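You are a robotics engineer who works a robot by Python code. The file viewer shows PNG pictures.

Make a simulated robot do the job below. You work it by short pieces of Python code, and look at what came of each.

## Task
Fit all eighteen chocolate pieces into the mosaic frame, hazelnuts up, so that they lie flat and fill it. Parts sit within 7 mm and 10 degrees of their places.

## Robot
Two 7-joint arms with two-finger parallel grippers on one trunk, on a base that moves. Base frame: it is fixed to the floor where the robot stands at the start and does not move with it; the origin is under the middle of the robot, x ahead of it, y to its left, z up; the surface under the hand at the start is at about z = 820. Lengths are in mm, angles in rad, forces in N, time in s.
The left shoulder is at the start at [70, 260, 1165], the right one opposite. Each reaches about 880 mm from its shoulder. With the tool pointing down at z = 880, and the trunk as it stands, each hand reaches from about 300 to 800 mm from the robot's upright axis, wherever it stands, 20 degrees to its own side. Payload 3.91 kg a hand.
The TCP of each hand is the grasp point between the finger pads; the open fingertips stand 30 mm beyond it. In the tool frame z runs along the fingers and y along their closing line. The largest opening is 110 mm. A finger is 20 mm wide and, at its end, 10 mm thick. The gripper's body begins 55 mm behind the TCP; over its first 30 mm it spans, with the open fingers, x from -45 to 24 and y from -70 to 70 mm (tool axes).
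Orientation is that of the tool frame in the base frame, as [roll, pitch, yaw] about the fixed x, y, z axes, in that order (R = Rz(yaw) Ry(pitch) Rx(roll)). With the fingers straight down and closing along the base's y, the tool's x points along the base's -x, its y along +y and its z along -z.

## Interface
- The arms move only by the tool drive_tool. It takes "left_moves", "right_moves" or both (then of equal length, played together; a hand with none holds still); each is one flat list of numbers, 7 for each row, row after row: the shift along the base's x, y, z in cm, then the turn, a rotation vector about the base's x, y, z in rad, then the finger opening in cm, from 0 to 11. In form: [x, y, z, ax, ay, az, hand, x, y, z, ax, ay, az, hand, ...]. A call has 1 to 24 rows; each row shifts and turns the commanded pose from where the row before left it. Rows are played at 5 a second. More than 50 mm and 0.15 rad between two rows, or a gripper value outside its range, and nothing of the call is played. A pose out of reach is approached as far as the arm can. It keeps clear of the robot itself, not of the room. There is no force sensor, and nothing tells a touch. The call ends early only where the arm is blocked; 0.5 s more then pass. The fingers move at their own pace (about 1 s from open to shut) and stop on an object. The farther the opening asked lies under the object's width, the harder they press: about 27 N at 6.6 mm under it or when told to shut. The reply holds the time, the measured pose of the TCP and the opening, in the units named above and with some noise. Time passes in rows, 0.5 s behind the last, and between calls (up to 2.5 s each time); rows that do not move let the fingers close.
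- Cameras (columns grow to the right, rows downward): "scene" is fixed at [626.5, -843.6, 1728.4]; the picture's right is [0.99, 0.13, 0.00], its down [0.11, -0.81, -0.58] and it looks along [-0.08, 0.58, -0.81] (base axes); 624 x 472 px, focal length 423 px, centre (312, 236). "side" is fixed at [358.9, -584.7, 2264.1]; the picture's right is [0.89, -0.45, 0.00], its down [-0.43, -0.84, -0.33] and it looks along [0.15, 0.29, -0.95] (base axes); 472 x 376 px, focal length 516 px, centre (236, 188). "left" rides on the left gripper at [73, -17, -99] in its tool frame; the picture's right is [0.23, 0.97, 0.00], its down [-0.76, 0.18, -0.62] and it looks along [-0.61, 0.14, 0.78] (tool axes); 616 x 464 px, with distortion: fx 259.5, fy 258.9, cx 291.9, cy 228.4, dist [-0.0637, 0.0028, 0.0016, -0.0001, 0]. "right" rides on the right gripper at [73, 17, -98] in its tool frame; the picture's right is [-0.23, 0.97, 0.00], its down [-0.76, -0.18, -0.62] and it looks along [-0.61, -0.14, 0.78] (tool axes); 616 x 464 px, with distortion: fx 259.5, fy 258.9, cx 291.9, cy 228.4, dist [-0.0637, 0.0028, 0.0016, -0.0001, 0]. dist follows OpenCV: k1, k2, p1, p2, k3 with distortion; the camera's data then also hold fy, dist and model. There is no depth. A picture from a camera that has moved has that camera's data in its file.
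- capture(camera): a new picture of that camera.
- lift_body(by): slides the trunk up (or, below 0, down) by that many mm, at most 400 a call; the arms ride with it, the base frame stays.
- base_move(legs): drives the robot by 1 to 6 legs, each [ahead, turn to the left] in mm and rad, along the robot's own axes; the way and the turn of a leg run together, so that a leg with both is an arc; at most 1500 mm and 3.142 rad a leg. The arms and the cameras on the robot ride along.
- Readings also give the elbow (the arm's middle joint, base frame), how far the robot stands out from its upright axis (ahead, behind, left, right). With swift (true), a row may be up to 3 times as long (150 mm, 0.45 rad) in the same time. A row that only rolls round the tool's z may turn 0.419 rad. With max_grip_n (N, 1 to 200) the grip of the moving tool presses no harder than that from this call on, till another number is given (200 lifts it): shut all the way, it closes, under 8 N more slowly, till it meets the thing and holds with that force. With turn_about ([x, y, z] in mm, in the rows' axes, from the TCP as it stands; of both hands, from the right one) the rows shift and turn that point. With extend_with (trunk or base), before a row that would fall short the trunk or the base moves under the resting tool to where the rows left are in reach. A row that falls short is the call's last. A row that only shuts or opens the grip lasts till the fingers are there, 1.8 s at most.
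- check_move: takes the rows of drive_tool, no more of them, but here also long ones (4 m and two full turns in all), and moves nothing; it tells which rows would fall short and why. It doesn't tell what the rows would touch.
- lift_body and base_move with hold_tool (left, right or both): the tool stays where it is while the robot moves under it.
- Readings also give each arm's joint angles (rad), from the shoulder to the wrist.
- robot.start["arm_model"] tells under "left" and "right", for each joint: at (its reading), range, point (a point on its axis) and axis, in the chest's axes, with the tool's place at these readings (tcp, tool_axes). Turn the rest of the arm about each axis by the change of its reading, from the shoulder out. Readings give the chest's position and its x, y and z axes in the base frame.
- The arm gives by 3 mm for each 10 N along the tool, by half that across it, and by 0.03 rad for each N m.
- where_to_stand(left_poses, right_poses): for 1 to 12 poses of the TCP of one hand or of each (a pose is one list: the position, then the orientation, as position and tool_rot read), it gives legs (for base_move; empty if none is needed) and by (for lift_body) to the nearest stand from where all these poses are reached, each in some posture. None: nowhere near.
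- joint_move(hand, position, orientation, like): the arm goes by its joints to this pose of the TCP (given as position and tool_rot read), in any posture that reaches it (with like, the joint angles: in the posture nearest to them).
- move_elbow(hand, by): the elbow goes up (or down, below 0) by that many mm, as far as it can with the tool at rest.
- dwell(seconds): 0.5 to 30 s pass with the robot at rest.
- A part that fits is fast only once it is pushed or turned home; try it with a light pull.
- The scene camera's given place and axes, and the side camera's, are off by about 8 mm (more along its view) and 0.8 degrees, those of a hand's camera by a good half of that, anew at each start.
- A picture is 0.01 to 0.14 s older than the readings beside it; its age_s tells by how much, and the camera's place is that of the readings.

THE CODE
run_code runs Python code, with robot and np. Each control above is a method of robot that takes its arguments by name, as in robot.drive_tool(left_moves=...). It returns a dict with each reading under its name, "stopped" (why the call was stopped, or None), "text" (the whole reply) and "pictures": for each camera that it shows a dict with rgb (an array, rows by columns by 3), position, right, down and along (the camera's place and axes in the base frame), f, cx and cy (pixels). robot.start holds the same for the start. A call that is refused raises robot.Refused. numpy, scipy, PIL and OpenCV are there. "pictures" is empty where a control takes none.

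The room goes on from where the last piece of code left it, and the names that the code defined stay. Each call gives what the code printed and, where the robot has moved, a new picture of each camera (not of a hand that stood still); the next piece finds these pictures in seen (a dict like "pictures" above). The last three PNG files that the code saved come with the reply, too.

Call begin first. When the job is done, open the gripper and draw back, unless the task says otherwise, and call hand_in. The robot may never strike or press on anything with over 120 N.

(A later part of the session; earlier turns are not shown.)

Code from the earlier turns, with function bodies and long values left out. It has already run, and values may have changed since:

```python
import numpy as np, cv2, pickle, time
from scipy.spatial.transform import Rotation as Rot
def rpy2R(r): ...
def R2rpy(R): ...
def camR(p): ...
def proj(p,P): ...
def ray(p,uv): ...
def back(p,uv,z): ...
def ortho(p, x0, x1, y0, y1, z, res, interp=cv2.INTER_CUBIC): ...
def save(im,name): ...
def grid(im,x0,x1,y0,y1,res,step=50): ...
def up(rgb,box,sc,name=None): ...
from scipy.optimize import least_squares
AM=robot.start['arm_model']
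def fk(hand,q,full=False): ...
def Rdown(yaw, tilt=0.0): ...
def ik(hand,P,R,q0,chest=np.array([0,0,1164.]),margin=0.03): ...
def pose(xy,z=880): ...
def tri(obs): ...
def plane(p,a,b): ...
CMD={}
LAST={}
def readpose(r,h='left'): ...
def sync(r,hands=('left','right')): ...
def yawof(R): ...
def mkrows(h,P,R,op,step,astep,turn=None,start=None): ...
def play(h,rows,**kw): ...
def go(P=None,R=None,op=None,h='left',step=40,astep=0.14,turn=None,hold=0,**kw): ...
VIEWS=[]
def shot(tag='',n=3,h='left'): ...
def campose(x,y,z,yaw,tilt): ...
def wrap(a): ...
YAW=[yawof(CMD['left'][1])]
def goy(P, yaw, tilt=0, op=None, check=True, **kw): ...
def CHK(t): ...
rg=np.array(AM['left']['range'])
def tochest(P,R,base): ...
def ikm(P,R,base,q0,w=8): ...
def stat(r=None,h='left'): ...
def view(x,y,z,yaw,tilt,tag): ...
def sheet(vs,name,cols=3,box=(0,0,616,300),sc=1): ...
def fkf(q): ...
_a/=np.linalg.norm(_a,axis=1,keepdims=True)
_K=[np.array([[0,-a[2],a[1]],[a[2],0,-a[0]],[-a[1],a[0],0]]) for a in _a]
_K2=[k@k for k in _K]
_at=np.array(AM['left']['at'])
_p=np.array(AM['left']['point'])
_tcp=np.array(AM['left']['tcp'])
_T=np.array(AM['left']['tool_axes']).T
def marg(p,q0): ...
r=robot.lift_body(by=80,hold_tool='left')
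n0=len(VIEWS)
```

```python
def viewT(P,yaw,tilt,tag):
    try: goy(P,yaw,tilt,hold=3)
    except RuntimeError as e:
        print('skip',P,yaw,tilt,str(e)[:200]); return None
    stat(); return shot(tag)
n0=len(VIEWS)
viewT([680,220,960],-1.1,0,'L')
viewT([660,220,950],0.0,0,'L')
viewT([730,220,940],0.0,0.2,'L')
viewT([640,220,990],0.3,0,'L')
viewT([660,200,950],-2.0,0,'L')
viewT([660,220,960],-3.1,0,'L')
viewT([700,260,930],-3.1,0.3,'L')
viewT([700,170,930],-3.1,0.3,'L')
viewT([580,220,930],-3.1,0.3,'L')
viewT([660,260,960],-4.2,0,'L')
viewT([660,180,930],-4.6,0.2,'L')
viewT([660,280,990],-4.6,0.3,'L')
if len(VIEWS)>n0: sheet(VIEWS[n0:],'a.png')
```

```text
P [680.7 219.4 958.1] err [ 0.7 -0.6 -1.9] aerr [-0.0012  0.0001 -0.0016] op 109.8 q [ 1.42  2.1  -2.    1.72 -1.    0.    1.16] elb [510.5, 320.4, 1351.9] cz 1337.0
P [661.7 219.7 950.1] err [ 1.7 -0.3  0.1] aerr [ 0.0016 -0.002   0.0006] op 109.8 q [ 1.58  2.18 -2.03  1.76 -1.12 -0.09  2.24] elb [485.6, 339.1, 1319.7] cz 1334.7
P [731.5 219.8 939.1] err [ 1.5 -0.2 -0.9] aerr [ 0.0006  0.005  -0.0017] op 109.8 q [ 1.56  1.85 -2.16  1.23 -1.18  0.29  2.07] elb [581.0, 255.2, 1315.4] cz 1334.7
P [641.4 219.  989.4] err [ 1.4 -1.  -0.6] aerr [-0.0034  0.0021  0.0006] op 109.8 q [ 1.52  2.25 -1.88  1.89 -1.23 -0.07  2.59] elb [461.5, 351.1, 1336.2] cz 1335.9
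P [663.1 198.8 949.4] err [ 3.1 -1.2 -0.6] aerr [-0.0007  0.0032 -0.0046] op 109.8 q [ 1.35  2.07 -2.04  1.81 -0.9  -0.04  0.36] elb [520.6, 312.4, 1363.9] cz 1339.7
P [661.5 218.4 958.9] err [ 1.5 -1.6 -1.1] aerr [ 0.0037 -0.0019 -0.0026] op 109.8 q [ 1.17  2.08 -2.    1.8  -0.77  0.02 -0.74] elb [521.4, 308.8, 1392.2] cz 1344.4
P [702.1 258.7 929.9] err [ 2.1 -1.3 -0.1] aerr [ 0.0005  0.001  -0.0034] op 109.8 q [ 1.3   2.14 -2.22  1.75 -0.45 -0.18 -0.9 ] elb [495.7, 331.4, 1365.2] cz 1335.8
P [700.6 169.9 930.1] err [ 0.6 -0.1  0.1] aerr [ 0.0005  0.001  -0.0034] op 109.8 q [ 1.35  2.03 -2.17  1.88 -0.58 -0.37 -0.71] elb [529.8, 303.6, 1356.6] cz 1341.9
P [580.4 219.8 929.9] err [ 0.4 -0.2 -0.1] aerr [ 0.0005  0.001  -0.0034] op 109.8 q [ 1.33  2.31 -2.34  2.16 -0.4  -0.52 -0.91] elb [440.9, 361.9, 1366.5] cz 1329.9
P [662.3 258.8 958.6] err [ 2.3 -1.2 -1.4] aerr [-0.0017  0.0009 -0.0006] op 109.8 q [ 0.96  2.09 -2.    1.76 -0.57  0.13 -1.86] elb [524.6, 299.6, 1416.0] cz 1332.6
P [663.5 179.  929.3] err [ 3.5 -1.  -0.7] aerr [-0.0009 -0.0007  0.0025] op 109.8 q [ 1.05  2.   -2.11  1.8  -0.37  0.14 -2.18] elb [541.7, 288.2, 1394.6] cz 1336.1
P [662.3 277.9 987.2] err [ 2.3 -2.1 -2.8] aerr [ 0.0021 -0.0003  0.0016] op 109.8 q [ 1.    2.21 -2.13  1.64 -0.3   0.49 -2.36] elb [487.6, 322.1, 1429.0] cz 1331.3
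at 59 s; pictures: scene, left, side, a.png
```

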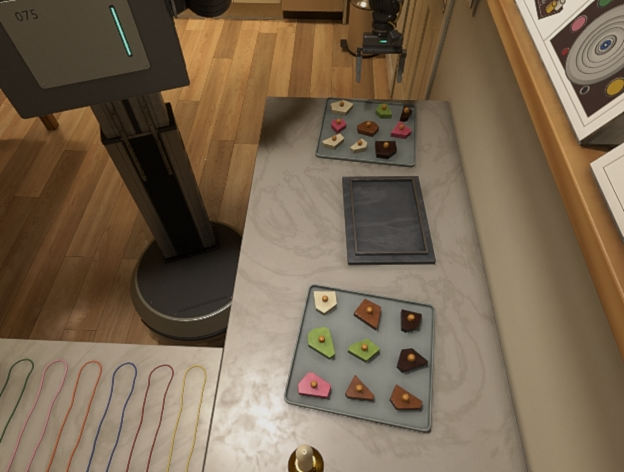

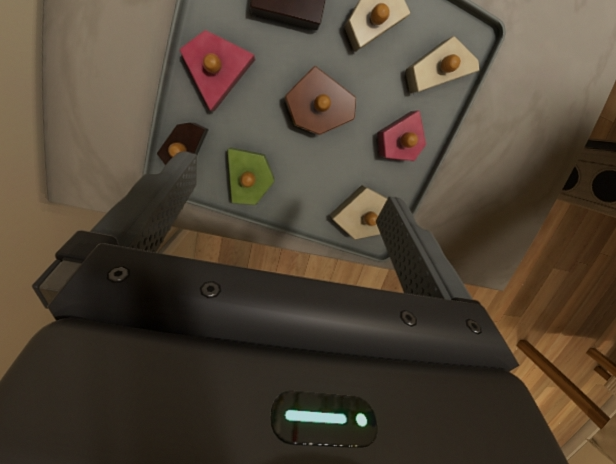

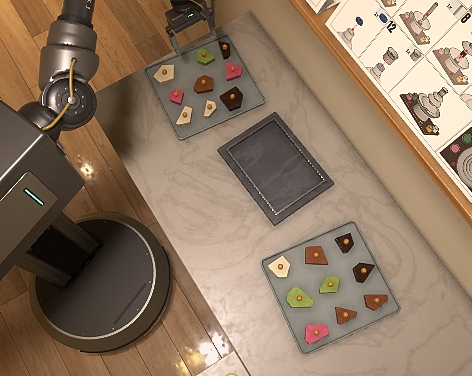

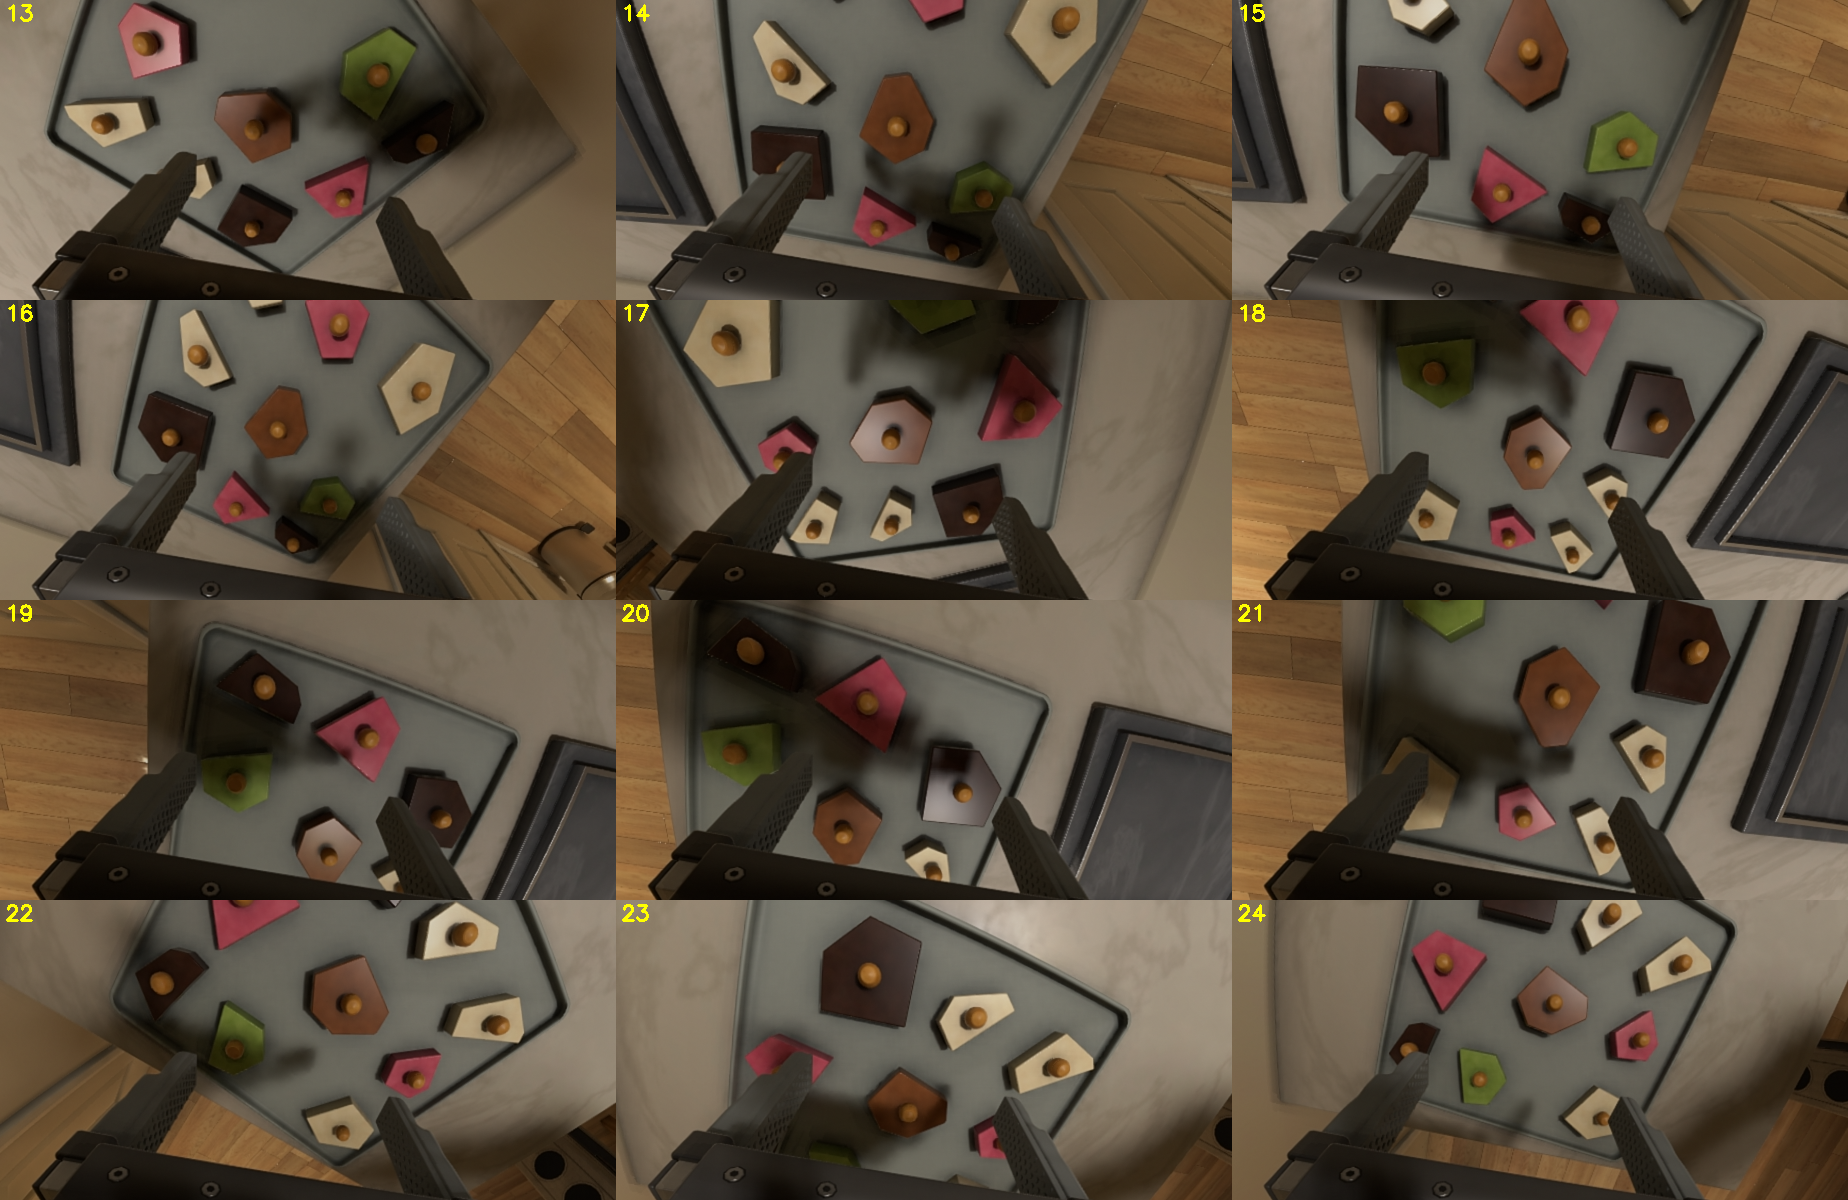

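```python
n0=len(VIEWS)
viewT([680,0,990],-4.6,0.2,'F')
viewT([720,-100,990],-4.5,0.2,'F')
viewT([720,-130,1000],-3.0,0.25,'F')
viewT([750,-60,930],-3.0,0.25,'F')
viewT([760,-190,930],-3.0,0.25,'F')
viewT([720,-130,1000],-1.45,0.2,'F')
viewT([720,-220,940],-1.45,0.1,'F')
viewT([710,-30,940],-1.45,0.2,'F')
viewT([720,-130,990],-0.3,0.1,'F')
if len(VIEWS)>n0: sheet(VIEWS[n0:],'a.png')
save(np.hstack([up(VIEWS[8]['rgb'],(10,10,300,210),4),up(VIEWS[17]['rgb'],(160,70,320,270),4)]),'b.png')
```

```text
P [681.7   1.3 991.7] err [1.7 1.3 1.7] aerr [-0.0028 -0.0019  0.0027] op 109.8 q [ 0.87  1.84 -1.44  2.   -0.8  -0.02 -1.78] elb [592.2, 232.8, 1379.9] cz 1330.8
P [721.6 -99.8 987.5] err [ 1.6  0.2 -2.5] aerr [-0.0054  0.0014  0.0009] op 109.8 q [ 0.92  1.57 -1.24  1.8  -1.06 -0.06 -1.62] elb [636.0, 164.1, 1320.4] cz 1330.8
P [ 722.1 -131.   999.2] err [ 2.1 -1.  -0.8] aerr [0.0022 0.0023 0.    ] op 109.8 q [ 1.16  1.35 -1.34  1.82 -1.46 -0.37  0.13] elb [655.6, 86.3, 1294.9] cz 1335.3
P [750.5 -62.5 930. ] err [ 0.5 -2.5 -0. ] aerr [ 0.0022  0.0023 -0.001 ] op 109.8 q [ 0.95  1.46 -1.43  1.71 -1.09 -0.37 -0.12] elb [644.3, 130.3, 1294.9] cz 1335.3
P [ 760.4 -192.   928.6] err [ 0.4 -2.  -1.4] aerr [ 0.0022  0.0023 -0.001 ] op 109.8 q [ 1.12  1.14 -1.42  1.43 -1.28 -0.39 -0.08] elb [656.7, 16.1, 1259.2] cz 1333.3
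P [ 722.7 -130.9  998.8] err [ 2.7 -0.9 -1.2] aerr [0.0009 0.0007 0.0015] op 109.8 q [ 1.75  1.2  -2.12  1.56 -1.39  0.07  1.57] elb [665.1, 28.1, 1342.9] cz 1331.0
P [ 721.7 -222.1  936.3] err [ 1.7 -2.1 -3.7] aerr [-0.0006  0.0045  0.0029] op 109.8 q [ 1.54  0.99 -2.06  1.34 -1.17  0.1   1.59] elb [657.5, -51.1, 1314.1] cz 1331.1
P [714.3 -31.5 937.9] err [ 4.3 -1.5 -2.1] aerr [ 0.0002 -0.0015 -0.0019] op 109.8 q [ 1.56  1.41 -2.09  1.65 -1.24 -0.07  1.46] elb [652.5, 105.0, 1318.0] cz 1336.3
P [ 721.9 -131.3  990.5] err [ 1.9 -1.3  0.5] aerr [-0.0019  0.0058  0.0008] op 109.8 q [ 1.66  1.31 -1.98  1.56 -1.29  0.12  2.62] elb [662.4, 66.6, 1329.5] cz 1333.3
at 77 s; pictures: scene, left, side, a.png, b.png
```

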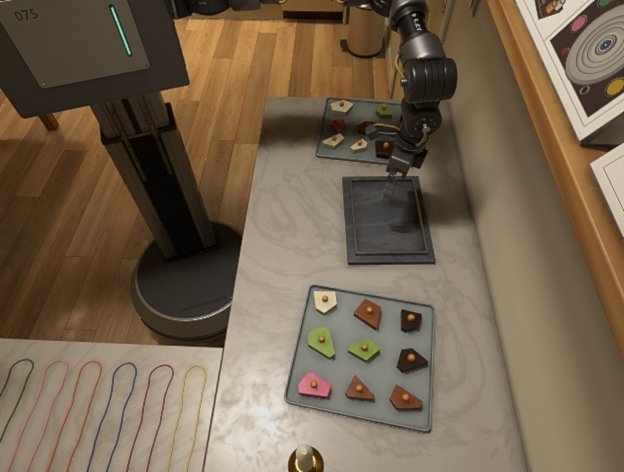

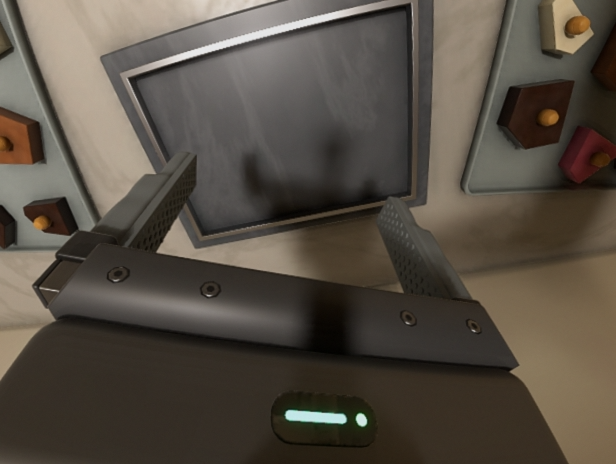

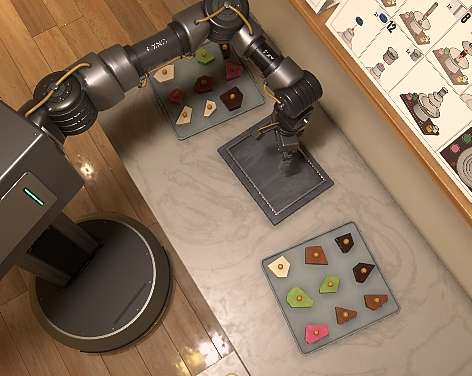

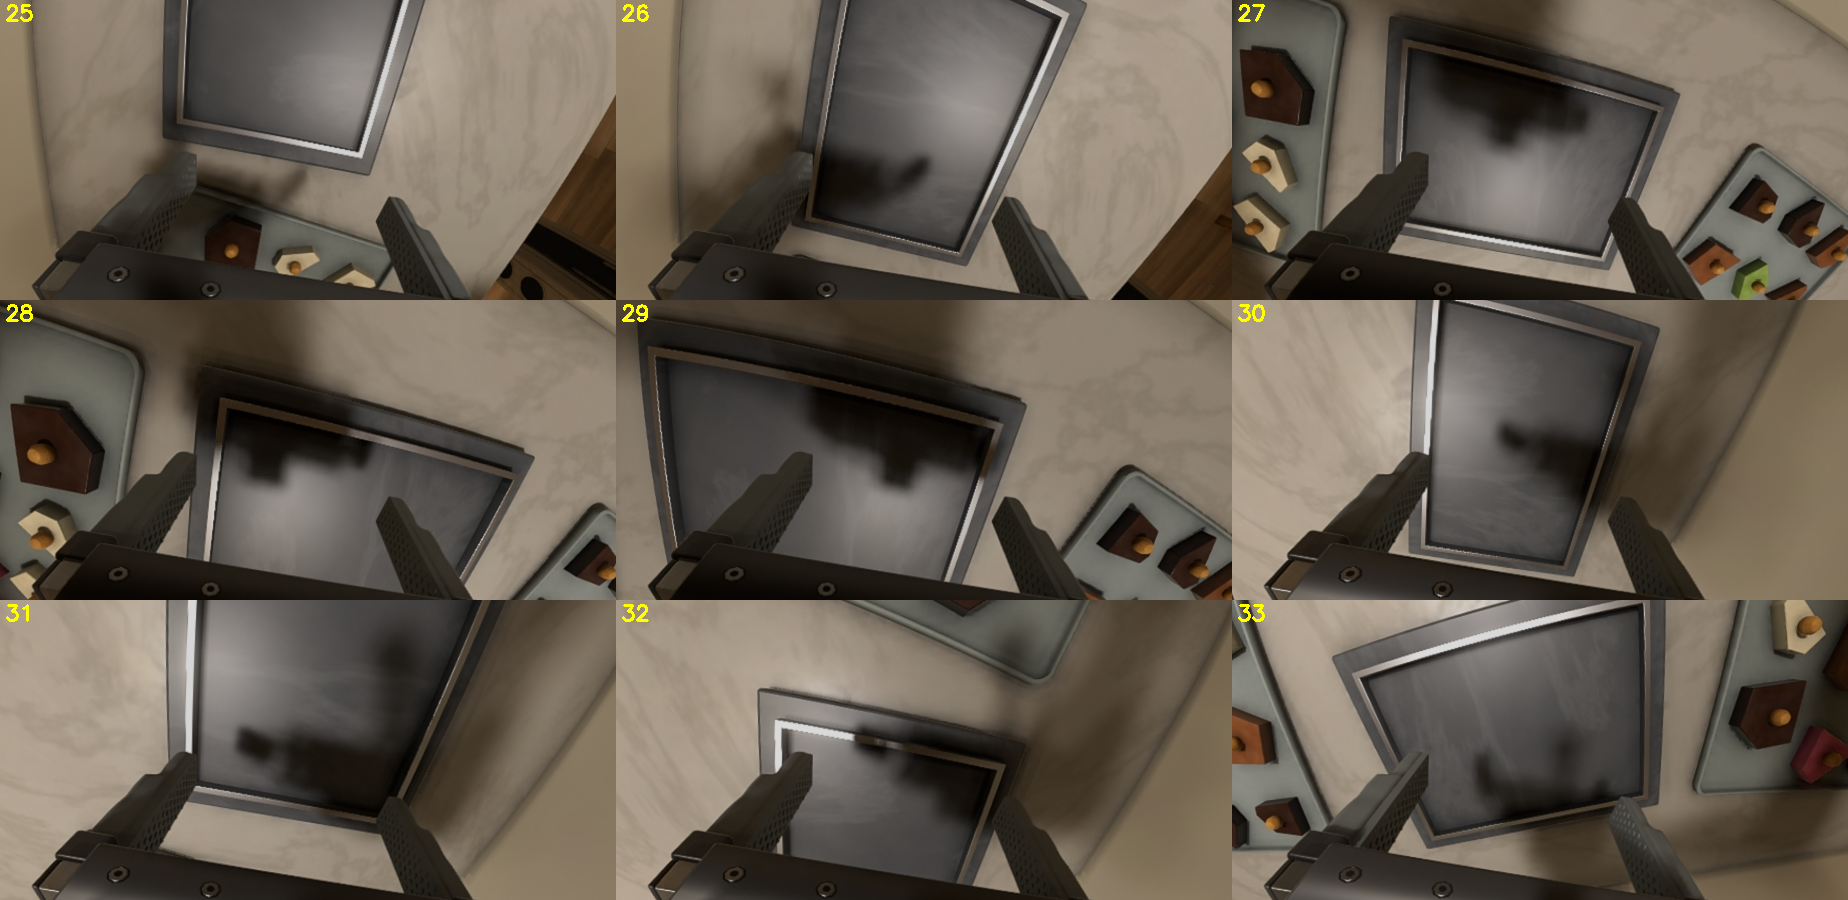

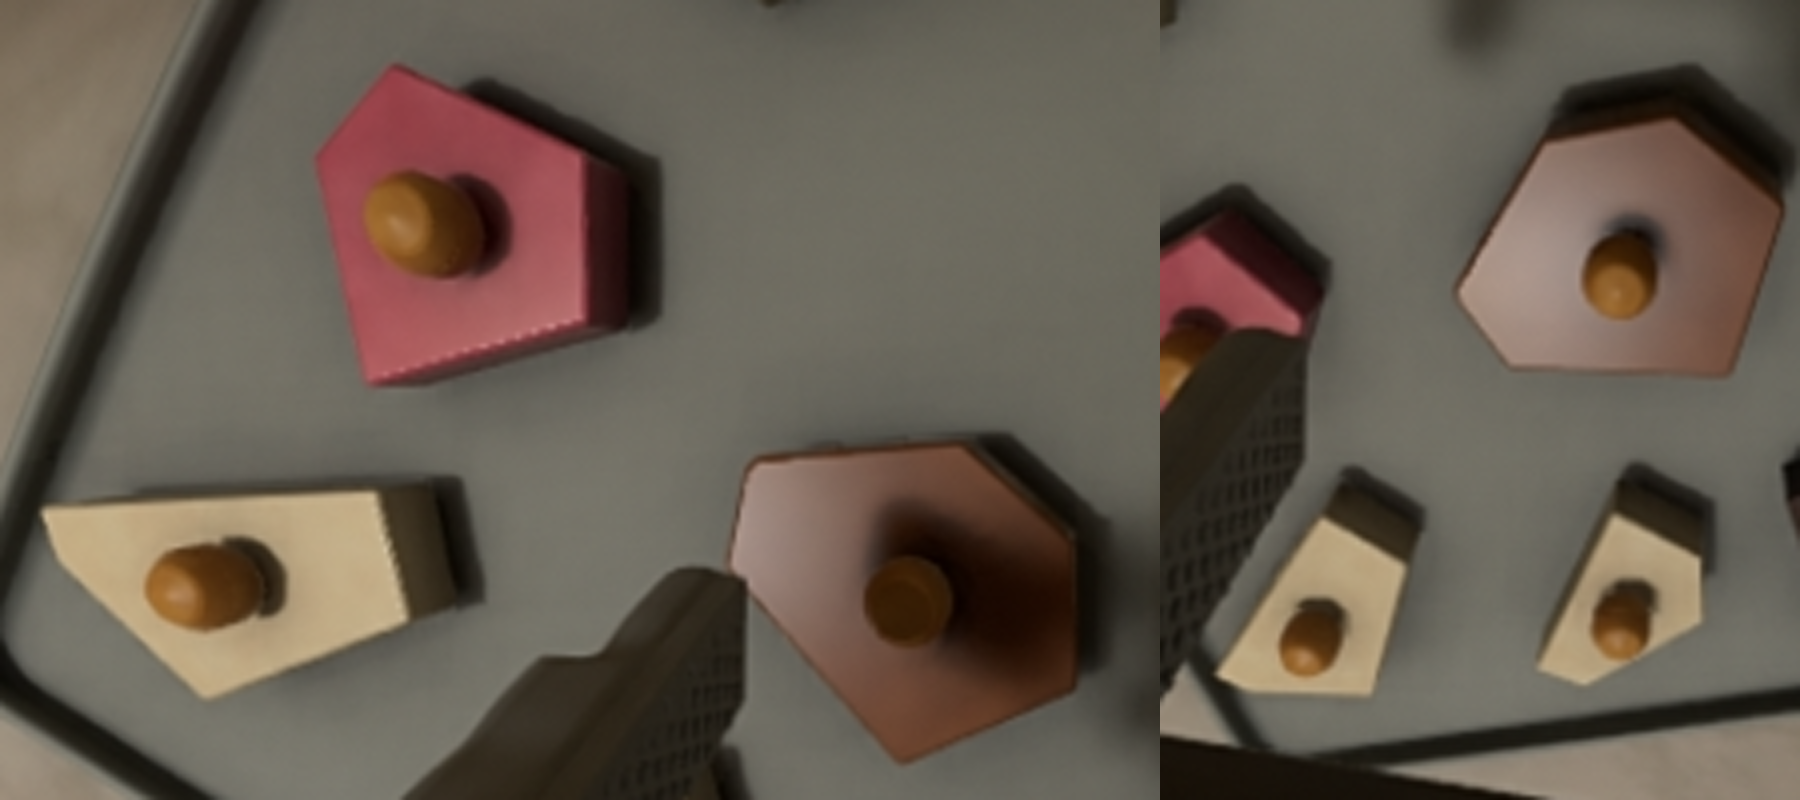

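```python
goy([690,-200,980],-1.1,0)
r=robot.base_move(legs=[[0,-0.361],[185,0],[0,0.10]],hold_tool='left'); print(r['stopped'],r['robot x, y, heading'],r['chest position'],r['stands out'])
r=robot.dwell(seconds=1); sync(r); stat(); YAW[0]=yawof(CMD['left'][1]); print(YAW)
v=shot('F')
```

```text
None [38.4, -228.1, -1.363] [39.8, -227.0, 1334.5] [526.0, 284.0, 713.0, 578.0]
P [ 691.2 -202.5  979.1] err [0. 0. 0.] aerr [0. 0. 0.] op 109.8 q [ 1.66  2.14 -1.93  1.98 -1.32 -0.16  1.66] elb [598.2, 5.4, 1306.9] cz 1334.5
[np.float64(-1.101592653589793)]
at 88 s; pictures: scene, right, left, side
```

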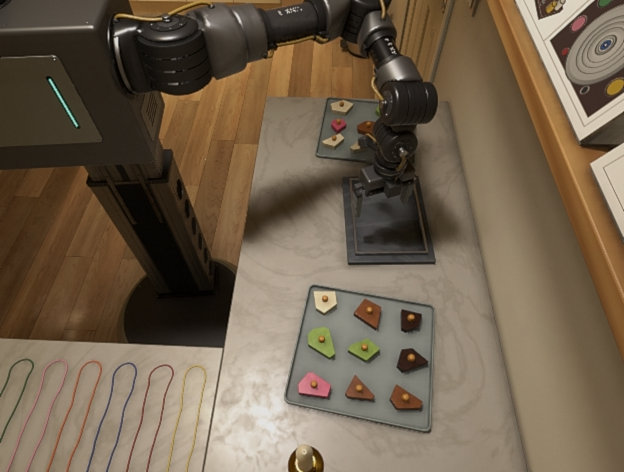

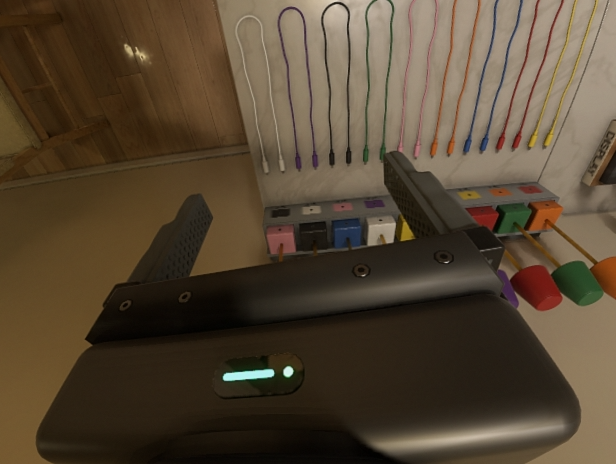

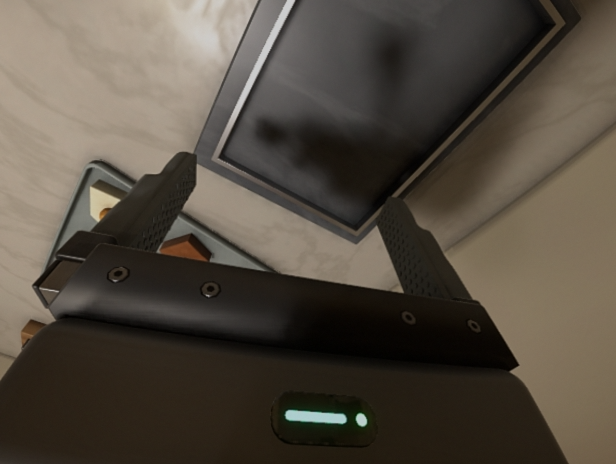

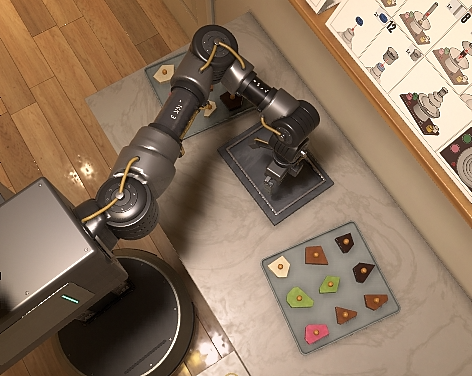

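```python
n0=len(VIEWS)
viewT([700,-330,980],-1.3,0.1,'R')
viewT([690,-470,970],-1.3,0.1,'R')
viewT([620,-440,920],-1.3,0.2,'R')
viewT([620,-560,920],-1.3,0.2,'R')
viewT([700,-560,920],-1.3,0.1,'R')
viewT([770,-450,920],-1.3,0.1,'R')
viewT([740,-560,920],-3.0,0.3,'R')
viewT([750,-450,920],-3.0,0.3,'R')
viewT([650,-440,920],-3.0,0.3,'R')
viewT([650,-550,920],-3.0,0.3,'R')
viewT([690,-490,970],-3.0,0.1,'R')
viewT([690,-480,950],-4.4,0.1,'R')
viewT([690,-390,950],-4.4,0.1,'R')
viewT([680,-490,950],-0.5,0.1,'R')
viewT([740,-520,930],-0.6,0.1,'R')
if len(VIEWS)>n0: sheet(VIEWS[n0:],'a.png')
pickle.dump(VIEWS,open('views.pkl','wb'))
```

```text
P [ 699.1 -328.6  980.8] err [-0.9  1.4  0.8] aerr [-0.0024  0.001   0.0036] op 109.8 q [ 1.53  1.71 -1.9   1.87 -1.31 -0.08  1.78] elb [676.5, -139.1, 1330.3] cz 1339.9
P [ 688.3 -468.5  968.5] err [-1.7  1.5 -1.5] aerr [-0.0024  0.001   0.0036] op 109.8 q [ 1.48  1.35 -1.85  1.64 -1.3  -0.01  1.93] elb [687.7, -279.6, 1322.3] cz 1338.2
P [ 621.2 -440.7  920.4] err [ 1.2 -0.7  0.4] aerr [ 0.0012 -0.0043  0.0015] op 109.8 q [ 1.42  1.28 -1.98  1.8  -1.21 -0.06  2.14] elb [686.9, -296.7, 1305.2] cz 1336.6
P [ 617.9 -559.4  920.9] err [-2.1  0.6  0.9] aerr [ 0.0007 -0.0024  0.0019] op 109.8 q [ 1.42  0.99 -1.92  1.44 -1.27  0.08  2.09] elb [651.6, -401.1, 1292.4] cz 1336.4
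P [ 698.  -558.6  924.6] err [-2.   1.4  4.6] aerr [-0.0018 -0.0011  0.0033] op 109.8 q [ 1.43  1.06 -1.96  1.25 -1.16  0.12  1.86] elb [658.5, -379.9, 1296.4] cz 1338.4
P [ 769.4 -451.1  920.9] err [-0.6 -1.1  0.9] aerr [-0.0018 -0.0011  0.0033] op 109.8 q [ 1.4   1.29 -1.97  1.25 -1.11  0.13  1.63] elb [682.1, -291.7, 1301.3] cz 1338.2
P [ 741.1 -559.4  920.5] err [1.1 0.6 0.5] aerr [ 0.0011 -0.0039  0.0006] op 109.8 q [ 1.48  1.06 -2.1   1.36 -1.04 -0.22  0.28] elb [658.2, -379.8, 1308.6] cz 1344.0
P [ 752.3 -450.9  918.5] err [ 2.3 -0.9 -1.5] aerr [ 0.0011 -0.0039  0.0006] op 109.8 q [ 1.49  1.35 -2.1   1.63 -1.03 -0.35  0.22] elb [687.4, -271.2, 1310.0] cz 1337.0
P [ 651.9 -436.8  918.7] err [ 1.9  3.2 -1.3] aerr [-0.0018  0.0018  0.0049] op 109.8 q [ 1.45  1.31 -2.1   1.96 -1.14 -0.52  0.59] elb [684.6, -288.6, 1308.6] cz 1338.1
P [ 650.7 -549.7  919.1] err [ 0.7  0.3 -0.9] aerr [-0.0018  0.0018  0.0049] op 109.8 q [ 1.5   1.04 -2.08  1.68 -1.17 -0.35  0.6 ] elb [659.5, -385.0, 1305.2] cz 1335.6
P [ 691.1 -490.3  969.8] err [ 1.1 -0.3 -0.2] aerr [ 0.0004  0.0011 -0.0015] op 109.8 q [ 1.62  1.34 -2.02  1.73 -1.2  -0.14  0.32] elb [688.1, -281.7, 1330.2] cz 1334.7
P [ 690.  -479.3  949.3] err [ 0.   0.7 -0.7] aerr [ 0.0033 -0.0006 -0.0004] op 109.8 q [ 1.57  1.42 -2.05  1.74 -1.01 -0.12 -1.17] elb [688.6, -249.1, 1321.4] cz 1339.5
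P [ 690.4 -391.4  950.3] err [ 0.4 -1.4  0.3] aerr [ 0.0033 -0.0006 -0.0004] op 109.8 q [ 1.55  1.66 -2.02  1.9  -1.03 -0.18 -1.27] elb [679.2, -153.3, 1320.4] cz 1332.7
P [ 680.3 -491.3  950.6] err [ 0.3 -1.3  0.6] aerr [ 0.0004 -0.0025  0.0042] op 109.8 q [ 1.55  1.3  -2.01  1.59 -1.16  0.08  2.73] elb [684.8, -292.8, 1319.2] cz 1333.6
P [ 740.2 -520.1  931.2] err [ 0.2 -0.1  1.2] aerr [ 0.0021 -0.0015  0.0041] op 109.8 q [ 1.49  1.16 -2.04  1.2  -1.12  0.23  2.42] elb [673.7, -345.7, 1306.0] cz 1333.6
at 119 s; pictures: scene, left, side, a.png
```

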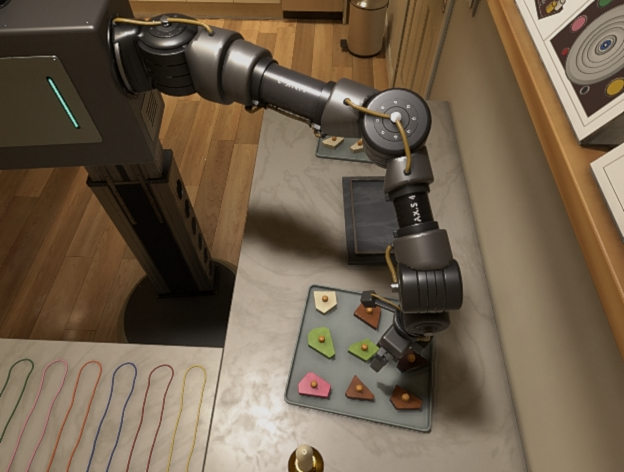

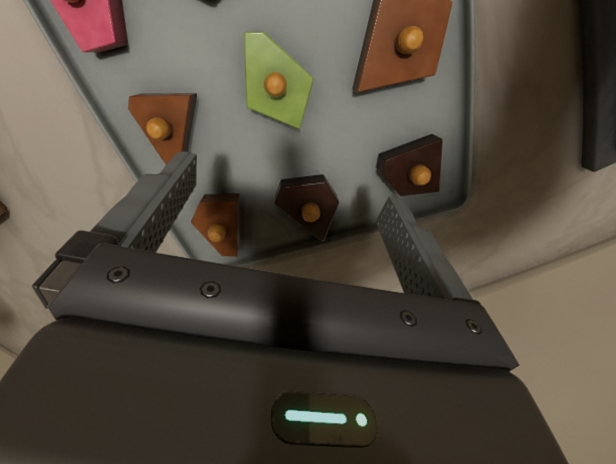

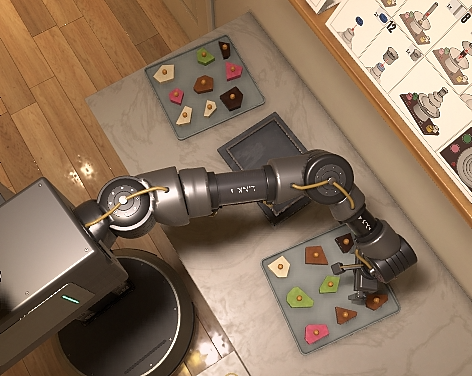

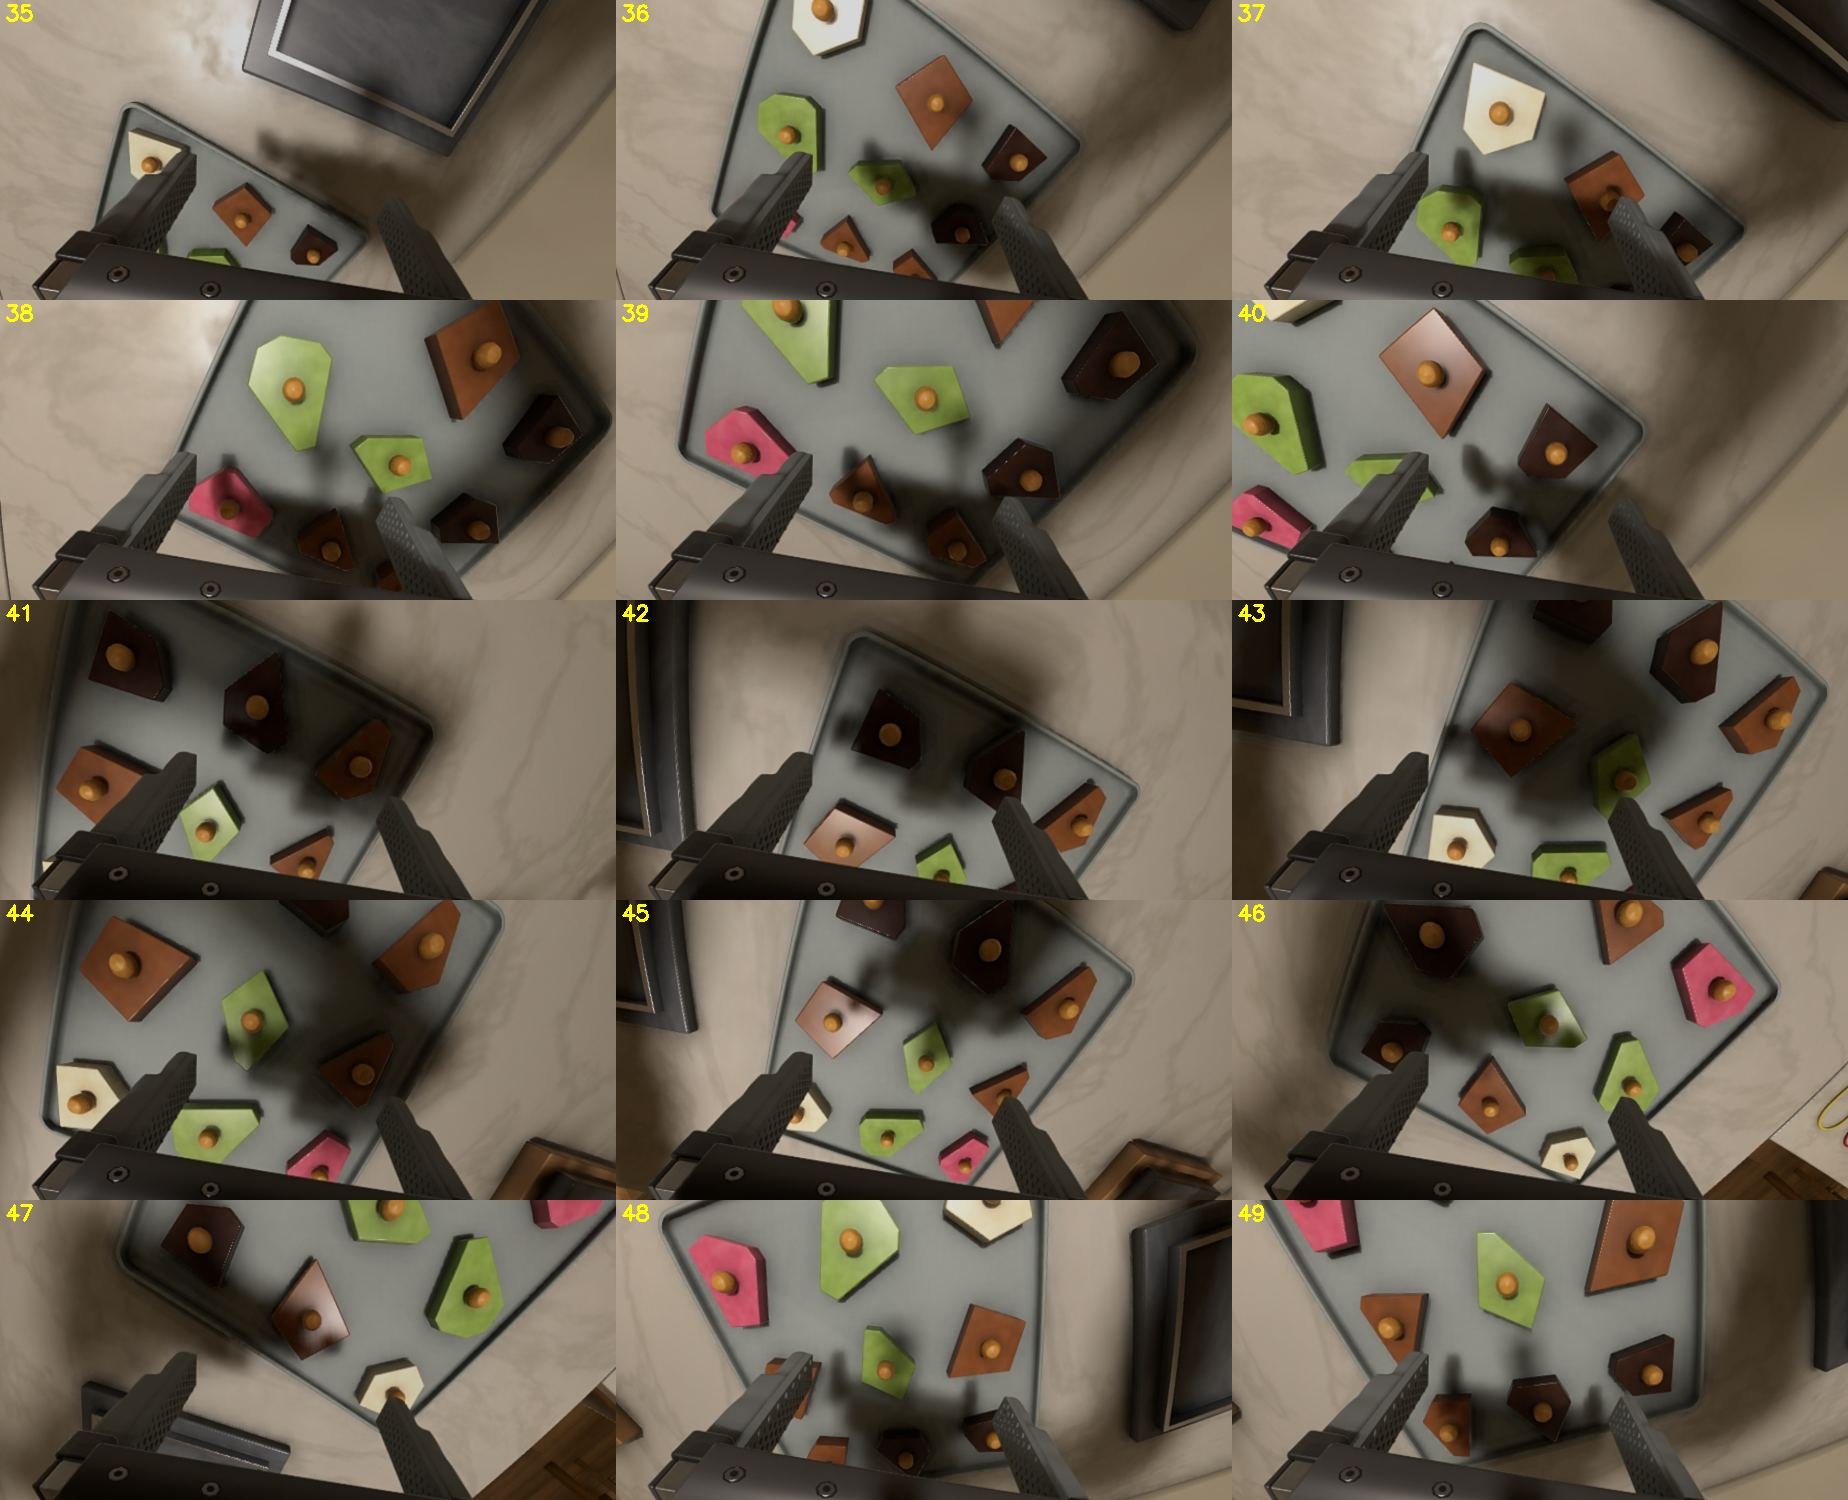

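```python
raw='''4: L1 319 48 L2 239 137 L4 412 147 L3 538 94 L5 315 212 L6 569 163 L7 485 225 L8 379 265
5: L2 741 42 L4 940 50 L5 837 135 L7 1043 154 L6 1140 78 L8 921 203
6: L5 1359 67 L7 1592 86 L8 1459 145
7: L4 123 373 L5 45 459 L6 346 387 L7 253 469
8: L1 732 366 L2 677 456 L3 988 398 L4 853 459 L6 1046 472 L7 958 538
9: L0 1550 349 L1 1465 457 L3 1680 484 L4 1561 533 L6 1719 539
10: L0 240 747 L3 375 853 L1 176 833
11: L0 727 647 L1 671 758 L2 635 827 L3 899 779 L6 961 839
12: L3 1436 717 L4 1322 779 L6 1513 788 L5 1260 841
13: L1 146 43 L2 104 123 L3 378 75 L4 253 129 L6 426 143 L7 344 198 L8 253 229
14: L2 785 71 L0 1066 20 L4 898 126 L7 877 228 L3 984 199 L6 952 251
15: L4 1529 51 L8 1395 112 L7 1502 193 L3 1627 147 L6 1591 225
16: L2 198 355 L1 339 323 L0 421 391 L8 171 437 L4 278 429 L7 236 508 L3 329 506 L6 292 544
17: L0 725 341 L4 891 438 L7 1024 411 L2 814 528 L5 891 524 L8 971 515
18: L3 1434 373 L7 1578 319 L8 1658 421 L4 1535 461 L0 1426 518 L1 1508 538 L2 1572 555
19: L6 264 686 L7 369 738 L3 235 782 L4 328 854 L8 441 818
20: L6 749 650 L7 867 703 L3 734 753 L4 843 832 L8 963 792
21: L4 1559 698 L8 1697 651 L5 1652 757 L1 1523 818 L2 1603 842
22: L6 161 983 L3 234 1049 L4 351 1004 L5 463 934 L2 496 1025 L1 415 1079 L0 341 1133
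23: L8 869 975 L5 974 1017 L2 1057 1068 L4 908 1112
24: L7 1444 964 L4 1554 1003 L5 1611 913 L2 1682 964 L1 1640 1040 L3 1479 1080
35: R0 150 164 R3 242 220 R6 313 256
36: R3 936 103 R1 789 134 R4 883 186 R6 1019 162 R7 962 234 R5 844 249
37: R0 1500 113 R1 1451 231
38: R1 293 389 R3 487 355 R4 400 465 R6 559 436 R2 228 509 R5 331 551 R7 478 530
39: R4 925 398 R6 1125 364 R2 743 453 R5 862 501 R7 1031 480 R8 957 551
40: R3 1430 373 R1 1258 424 R6 1556 453 R7 1499 546
41: R6 120 657 R7 257 707 R8 361 767 R3 93 789 R4 206 830
42: R6 889 734 R7 1005 778 R8 1082 825 R3 844 845
43: R7 1704 651 R3 1520 730 R8 1779 720 R5 1710 824 R0 1456 847
44: R3 123 965 R8 431 945 R4 252 1021 R5 363 1074 R0 81 1102 R1 209 1137
45: R7 990 950 R3 833 1021 R8 1070 1009 R4 926 1063 R1 887 1138 R2 965 1165
46: R7 1432 936 R5 1629 913 R2 1722 990 R4 1548 1025 R6 1391 1052 R3 1490 1107 R1 1632 1085 R0 1571 1162
47: R6 199 1240 R3 311 1320 R1 478 1297
48: R2 723 1281 R1 851 1240 R4 885 1369 R3 991 1348 R7 906 1446
49: R4 1507 1284 R3 1642 1239 R5 1390 1328 R6 1653 1375 R7 1542 1412 R8 1448 1433'''
OBS=[]
for l in raw.split('\n'):
    a,b=l.split(':');t=b.split()
    for i in range(0,len(t),3): OBS.append((int(a),t[i],np.array([int(t[i+1])%616,int(t[i+2])%300],float)))
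NAMES=['L%d'%i for i in range(9)]+['R%d'%i for i in range(9)]
ct=np.array([v['tR'].T@(v['position']-v['tP']) for v in VIEWS]); cr=Rot.from_matrix([v['tR'].T@camR(v) for v in VIEWS])
T0=ct.mean(0);R0=cr.mean().as_matrix()
print(T0,ct.std(0),(cr*cr.mean().inv()).as_rotvec().std(0))
for v in VIEWS:
    # tool pose from the camera reading, and the mean of both
    Rt=camR(v)@R0.T; Pt=v['position']-Rt@T0
    v['kP'],v['kR']=Pt,Rt
    v['mP']=(Pt+v['tP'])/2; v['mR']=Rot.from_matrix([Rt,v['tR']]).mean().as_matrix()
K0={n:tri([(VIEWS[i],uv) for i,m,uv in OBS if m==n]) for n in NAMES}
vids=sorted({o[0] for o in OBS})
INT={k:VIEWS[0][k] for k in ('f','fy','cx','cy','dist')}
def mkcam(P,R,he):
    return dict(INT,position=P+R@(T0+he[:3]),R=R@Rot.from_rotvec(he[3:]).as_matrix()@R0)
def fba(x):
    he=x[:6];K=x[6:60].reshape(18,3);dv=x[60:].reshape(-1,6);res=[]
    for j,i in enumerate(vids):
        v=VIEWS[i];c=mkcam(v['mP']+dv[j,:3],Rot.from_rotvec(dv[j,3:]).as_matrix()@v['mR'],he)
        o=OB[i];res.append(((proj(c,K[o[0]])-o[1])/0.7).ravel())
    return np.concatenate(res+[(dv[:,:3]/0.7).ravel(),(dv[:,3:]/0.002).ravel(),he[:3]/5,he[3:]/0.01])
OB={i:([NAMES.index(m) for j,m,uv in OBS if j==i],np.array([uv for j,m,uv in OBS if j==i])) for i in vids}
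x0=np.r_[np.zeros(6),np.array([K0[n] for n in NAMES]).ravel(),np.zeros(6*len(vids))]
o=least_squares(fba,x0,x_scale='jac',max_nfev=12)
HE=o.x[:6].copy();KN=dict(zip(NAMES,o.x[6:60].reshape(18,3)))
print(HE,np.sqrt(np.diag(np.linalg.inv(o.jac.T@o.jac))[:6]),np.std(o.fun[:2*len(OBS)])*0.7,np.abs(o.fun[:2*len(OBS)]).max()*.7)
for n in NAMES: print(n,KN[n].round(1))
dv=o.x[60:].reshape(-1,6);print(dv.std(0))
for v in VIEWS: v['eP'],v['eR']=v['mP'].copy(),v['mR'].copy()
for j,i in enumerate(vids):
    v=VIEWS[i];v['eP']=v['mP']+dv[j,:3];v['eR']=Rot.from_rotvec(dv[j,3:]).as_matrix()@v['mR']
for k in 'tkc': print(k,np.std([VIEWS[i][k+'P']-VIEWS[i]['eP'] for i in vids],0),np.std([Rot.from_matrix(VIEWS[i][k+'R']@VIEWS[i]['eR'].T).as_rotvec() for i in vids],0))
```

```text
[ 73.66016371 -16.71115466 -98.98716573] [0.95567534 0.80531181 0.78010912] [0.0017451  0.001316   0.00133906]
[ 1.33651636e+01  1.06818440e+01 -1.59598909e+01  4.85974009e-02
 -4.95257521e-02  1.43131250e-02] [0.42490832 0.34378814 1.18354411 0.00137496 0.00157687 0.00173553] 4.714961912670057 33.67584616136156
L0 [553.2 297.1 864.8]
L1 [558.2 207.6 870. ]
L2 [579.6 149.3 909.9]
L3 [695.3 297.4 862.3]
L4 [650.3 207.6 866.7]
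L5 [634.1 130.3 881.3]
L6 [767.8 291.7 859.4]
L7 [752.5 208.7 865.6]
L8 [707.7 125.3 870.2]
R0 [ 588.  -406.1  869.9]
R1 [ 593.  -504.5  868.2]
R2 [ 588.6 -601.9  868.7]
R3 [ 691.4 -423.3  866.1]
R4 [ 686.4 -510.7  865.2]
R5 [ 680.5 -597.4  869.5]
R6 [ 785.2 -429.1  862.1]
R7 [ 785.8 -521.4  862. ]
R8 [ 774.6 -605.2  861.7]
[3.84863980e+00 2.53469146e+00 1.99027233e+00 2.82699690e-03
 7.98601512e-03 1.21791388e-02]
t [3.79305673 2.44790942 2.06073657] [0.00293057 0.00804783 0.01231866]
k [3.9362049  2.68392736 1.99545245] [0.00285313 0.00800255 0.01207973]
c [3.88920099 2.69914854 2.05209031] [0.00300559 0.00819621 0.01209469]
at 119 s; pictures: none, as the robot has not moved
```

```python
for i,m,uv in OBS:
    e=proj(mkcam(VIEWS[i]['mP'],VIEWS[i]['mR'],np.zeros(6)),K0[m])-uv
    if np.linalg.norm(e)>9: print(i,m,e.round(1))
print({n:K0[n].round(0) for n in NAMES})
```

```text
4 L2 [51.4 15.4]
5 L2 [ 22.2 -11.7]
8 L2 [-0.  21.3]
11 L2 [-7.4 36.3]
13 L2 [ 7.8 26. ]
14 L2 [ 17.7 -88.3]
16 L2 [ 47.7 -47.3]
17 L2 [ 6.1 13.6]
21 L2 [ 15.6 -17.6]
23 L2 [-15.1  27.9]
24 L2 [-9.9 -5.3]
48 R7 [-1.5 12.8]
{'L0': array([557., 297., 845.]), 'L1': array([556., 209., 845.]), 'L2': array([580., 151., 890.]), 'L3': array([695., 298., 847.]), 'L4': array([650., 208., 845.]), 'L5': array([628., 123., 845.]), 'L6': array([766., 292., 847.]), 'L7': array([752., 209., 847.]), 'L8': array([708., 122., 846.]), 'R0': array([ 589., -407.,  843.]), 'R1': array([ 593., -506.,  844.]), 'R2': array([ 589., -604.,  844.]), 'R3': array([ 692., -423.,  845.]), 'R4': array([ 687., -511.,  844.]), 'R5': array([ 681., -598.,  848.]), 'R6': array([ 786., -429.,  847.]), 'R7': array([ 786., -521.,  844.]), 'R8': array([ 776., -605.,  848.])}
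at 119 s; pictures: none, as the robot has not moved
```

```python
OBS=[(i,('L5' if (m=='L2' and i in(14,16)) else m),uv) for i,m,uv in OBS if not(i==48 and m=='R7')]
K0={n:tri([(VIEWS[i],uv) for i,m,uv in OBS if m==n]) for n in NAMES}
OB={i:([NAMES.index(m) for j,m,uv in OBS if j==i],np.array([uv for j,m,uv in OBS if j==i])) for i in vids}
x0=np.r_[np.zeros(6),np.array([K0[n] for n in NAMES]).ravel(),np.zeros(6*len(vids))]
o=least_squares(fba,x0,x_scale='jac',max_nfev=12)
HE=o.x[:6].copy();KN=dict(zip(NAMES,o.x[6:60].reshape(18,3)))
print(HE,np.sqrt(np.diag(np.linalg.inv(o.jac.T@o.jac))[:6]),np.std(o.fun[:2*len(OBS)])*0.7,np.abs(o.fun[:2*len(OBS)]).max()*.7)
for n in NAMES: print(n,KN[n].round(1))
dv=o.x[60:].reshape(-1,6);print(dv.std(0))
for v in VIEWS: v['eP'],v['eR']=v['mP'].copy(),v['mR'].copy()
for j,i in enumerate(vids):
    v=VIEWS[i];v['eP']=v['mP']+dv[j,:3];v['eR']=Rot.from_rotvec(dv[j,3:]).as_matrix()@v['mR']
for k in 'tkc': print(k,np.std([VIEWS[i][k+'P']-VIEWS[i]['eP'] for i in vids],0),np.std([Rot.from_matrix(VIEWS[i][k+'R']@VIEWS[i]['eR'].T).as_rotvec() for i in vids],0))
def vcam(v): return dict(mkcam(v['eP'],v['eR'],HE),rgb=v['rgb'])
# gripper mask (open hand)
GM=np.zeros((464,616),np.uint8)
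cv2.fillPoly(GM,[np.array([(0,464),(0,375),(50,318),(28,288),(60,240),(85,228),(140,172),(158,170),(175,148),(200,150),(200,196),(160,252),(392,286),(372,220),(388,193),(404,194),(420,222),(436,230),(472,294),(490,302),(525,365),(616,460)])],255)
save(VIEWS[8]['rgb']*0.6+GM[...,None]*0.3,'b.png')
def medortho(n,z,half=55,res=0.25):
    k=KN[n];B=(k[0]-half,k[0]+half,k[1]-half,k[1]+half);ims=[]
    for v in VIEWS[1:]:
        c=vcam(v)
        if np.hypot(*(c['position']-k)[:2])>190: continue
        m=ortho(dict(c,rgb=255-GM),*B,z,res,cv2.INTER_NEAREST)
        im=ortho(c,*B,z,res).astype(float); im[m==0]=np.nan; ims.append(im)
    return np.nan_to_num(np.nanmean(ims,0))
save(np.vstack([np.hstack([medortho(n,z,res=0.4) for z in (830,833,836,839,842)]) for n in ('L4','L1','R4')])*1.3,'a.png')
```

```text
[ 1.25219633 -0.72311818 -2.14675261  0.00492968 -0.00671988 -0.00354189] [0.46207619 0.34521462 1.22808576 0.00137102 0.00174772 0.00174307] 0.4856698517538496 2.1089441786193106
L0 [556.5 296.5 847.4]
L1 [555.2 208.1 847.1]
L2 [549.3 132.1 846.7]
L3 [694.2 297.5 848.9]
L4 [649.4 207.3 847.9]
L5 [629.1 122.7 848.3]
L6 [765.1 291.8 848.8]
L7 [751.7 209.1 849.2]
L8 [707.4 122.  849.4]
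R0 [ 588.1 -407.2  847.4]
R1 [ 592.4 -506.1  847.2]
R2 [ 588.6 -603.8  848.2]
R3 [ 691.3 -423.2  848.4]
R4 [ 686.3 -511.1  847.9]
R5 [ 681.1 -598.7  849.8]
R6 [ 784.8 -428.6  849.4]
R7 [ 785.7 -520.4  849.2]
R8 [ 775.1 -604.6  849.2]
[0.47769542 0.41539969 0.43696171 0.00059149 0.00062112 0.00078766]
t [0.50943548 0.48924862 0.60356918] [0.0008334  0.0009242  0.00094423]
k [0.67364169 0.67242438 0.56892275] [0.00086533 0.00108378 0.00116396]
c [1.19196302 1.09651056 1.16668029] [0.00182023 0.00184894 0.00226362]
Traceback (most recent call last):
  File "code20", line 28, in <module>
    save(np.vstack([np.hstack([medortho(n,z,res=0.4) for z in (830,833,836,839,842)]) for n in ('L4','L1','R4')])*1.3,'a.png')
         ~~~~~~~~~^^^^^^^^^^^^^^^^^^^^^^^^^^^^^^^^^^^^^^^^^^^^^^^^^^^^^^^^^^^^^^^^^^^^^^^^^^^^^^^^^^^^^^^^^^^^^^^
ValueError: all the input array dimensions except for the concatenation axis must match exactly, but along dimension 1, the array at index 0 has size 1380 and the array at index 1 has size 1375
at 119 s; pictures: b.png
```

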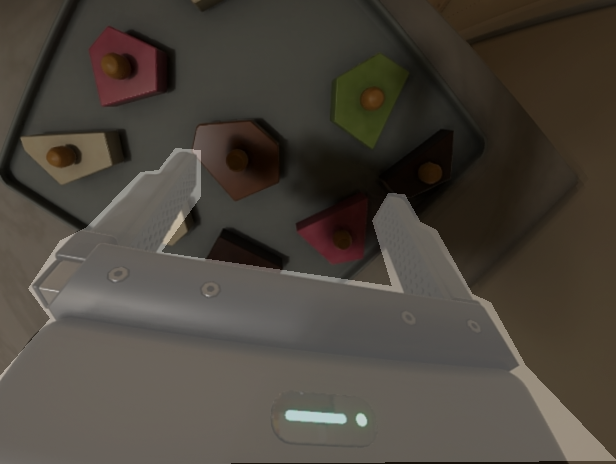

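```python
import warnings; warnings.filterwarnings('ignore')
def medortho(n,z,half=50,res=0.25):
    k=KN[n].round(0);B=(k[0]-half,k[0]+half,k[1]-half,k[1]+half);ims=[]
    for v in VIEWS[1:]:
        c=vcam(v)
        if np.hypot(*(c['position']-k)[:2])>170: continue
        m=ortho(dict(c,rgb=255-GM),*B,z,res,cv2.INTER_NEAREST)
        im=ortho(c,*B,z,res).astype(float); im[m==0]=np.nan; ims.append(im)
    return np.nan_to_num(np.nanmean(ims,0))
save(np.vstack([np.hstack([medortho(n,z,res=1/3.)[:300,:300] for z in (831,834,837,840,843)]) for n in ('L4','L1','R4')])*1.4,'a.png')
```

```text
at 119 s; pictures: a.png
```

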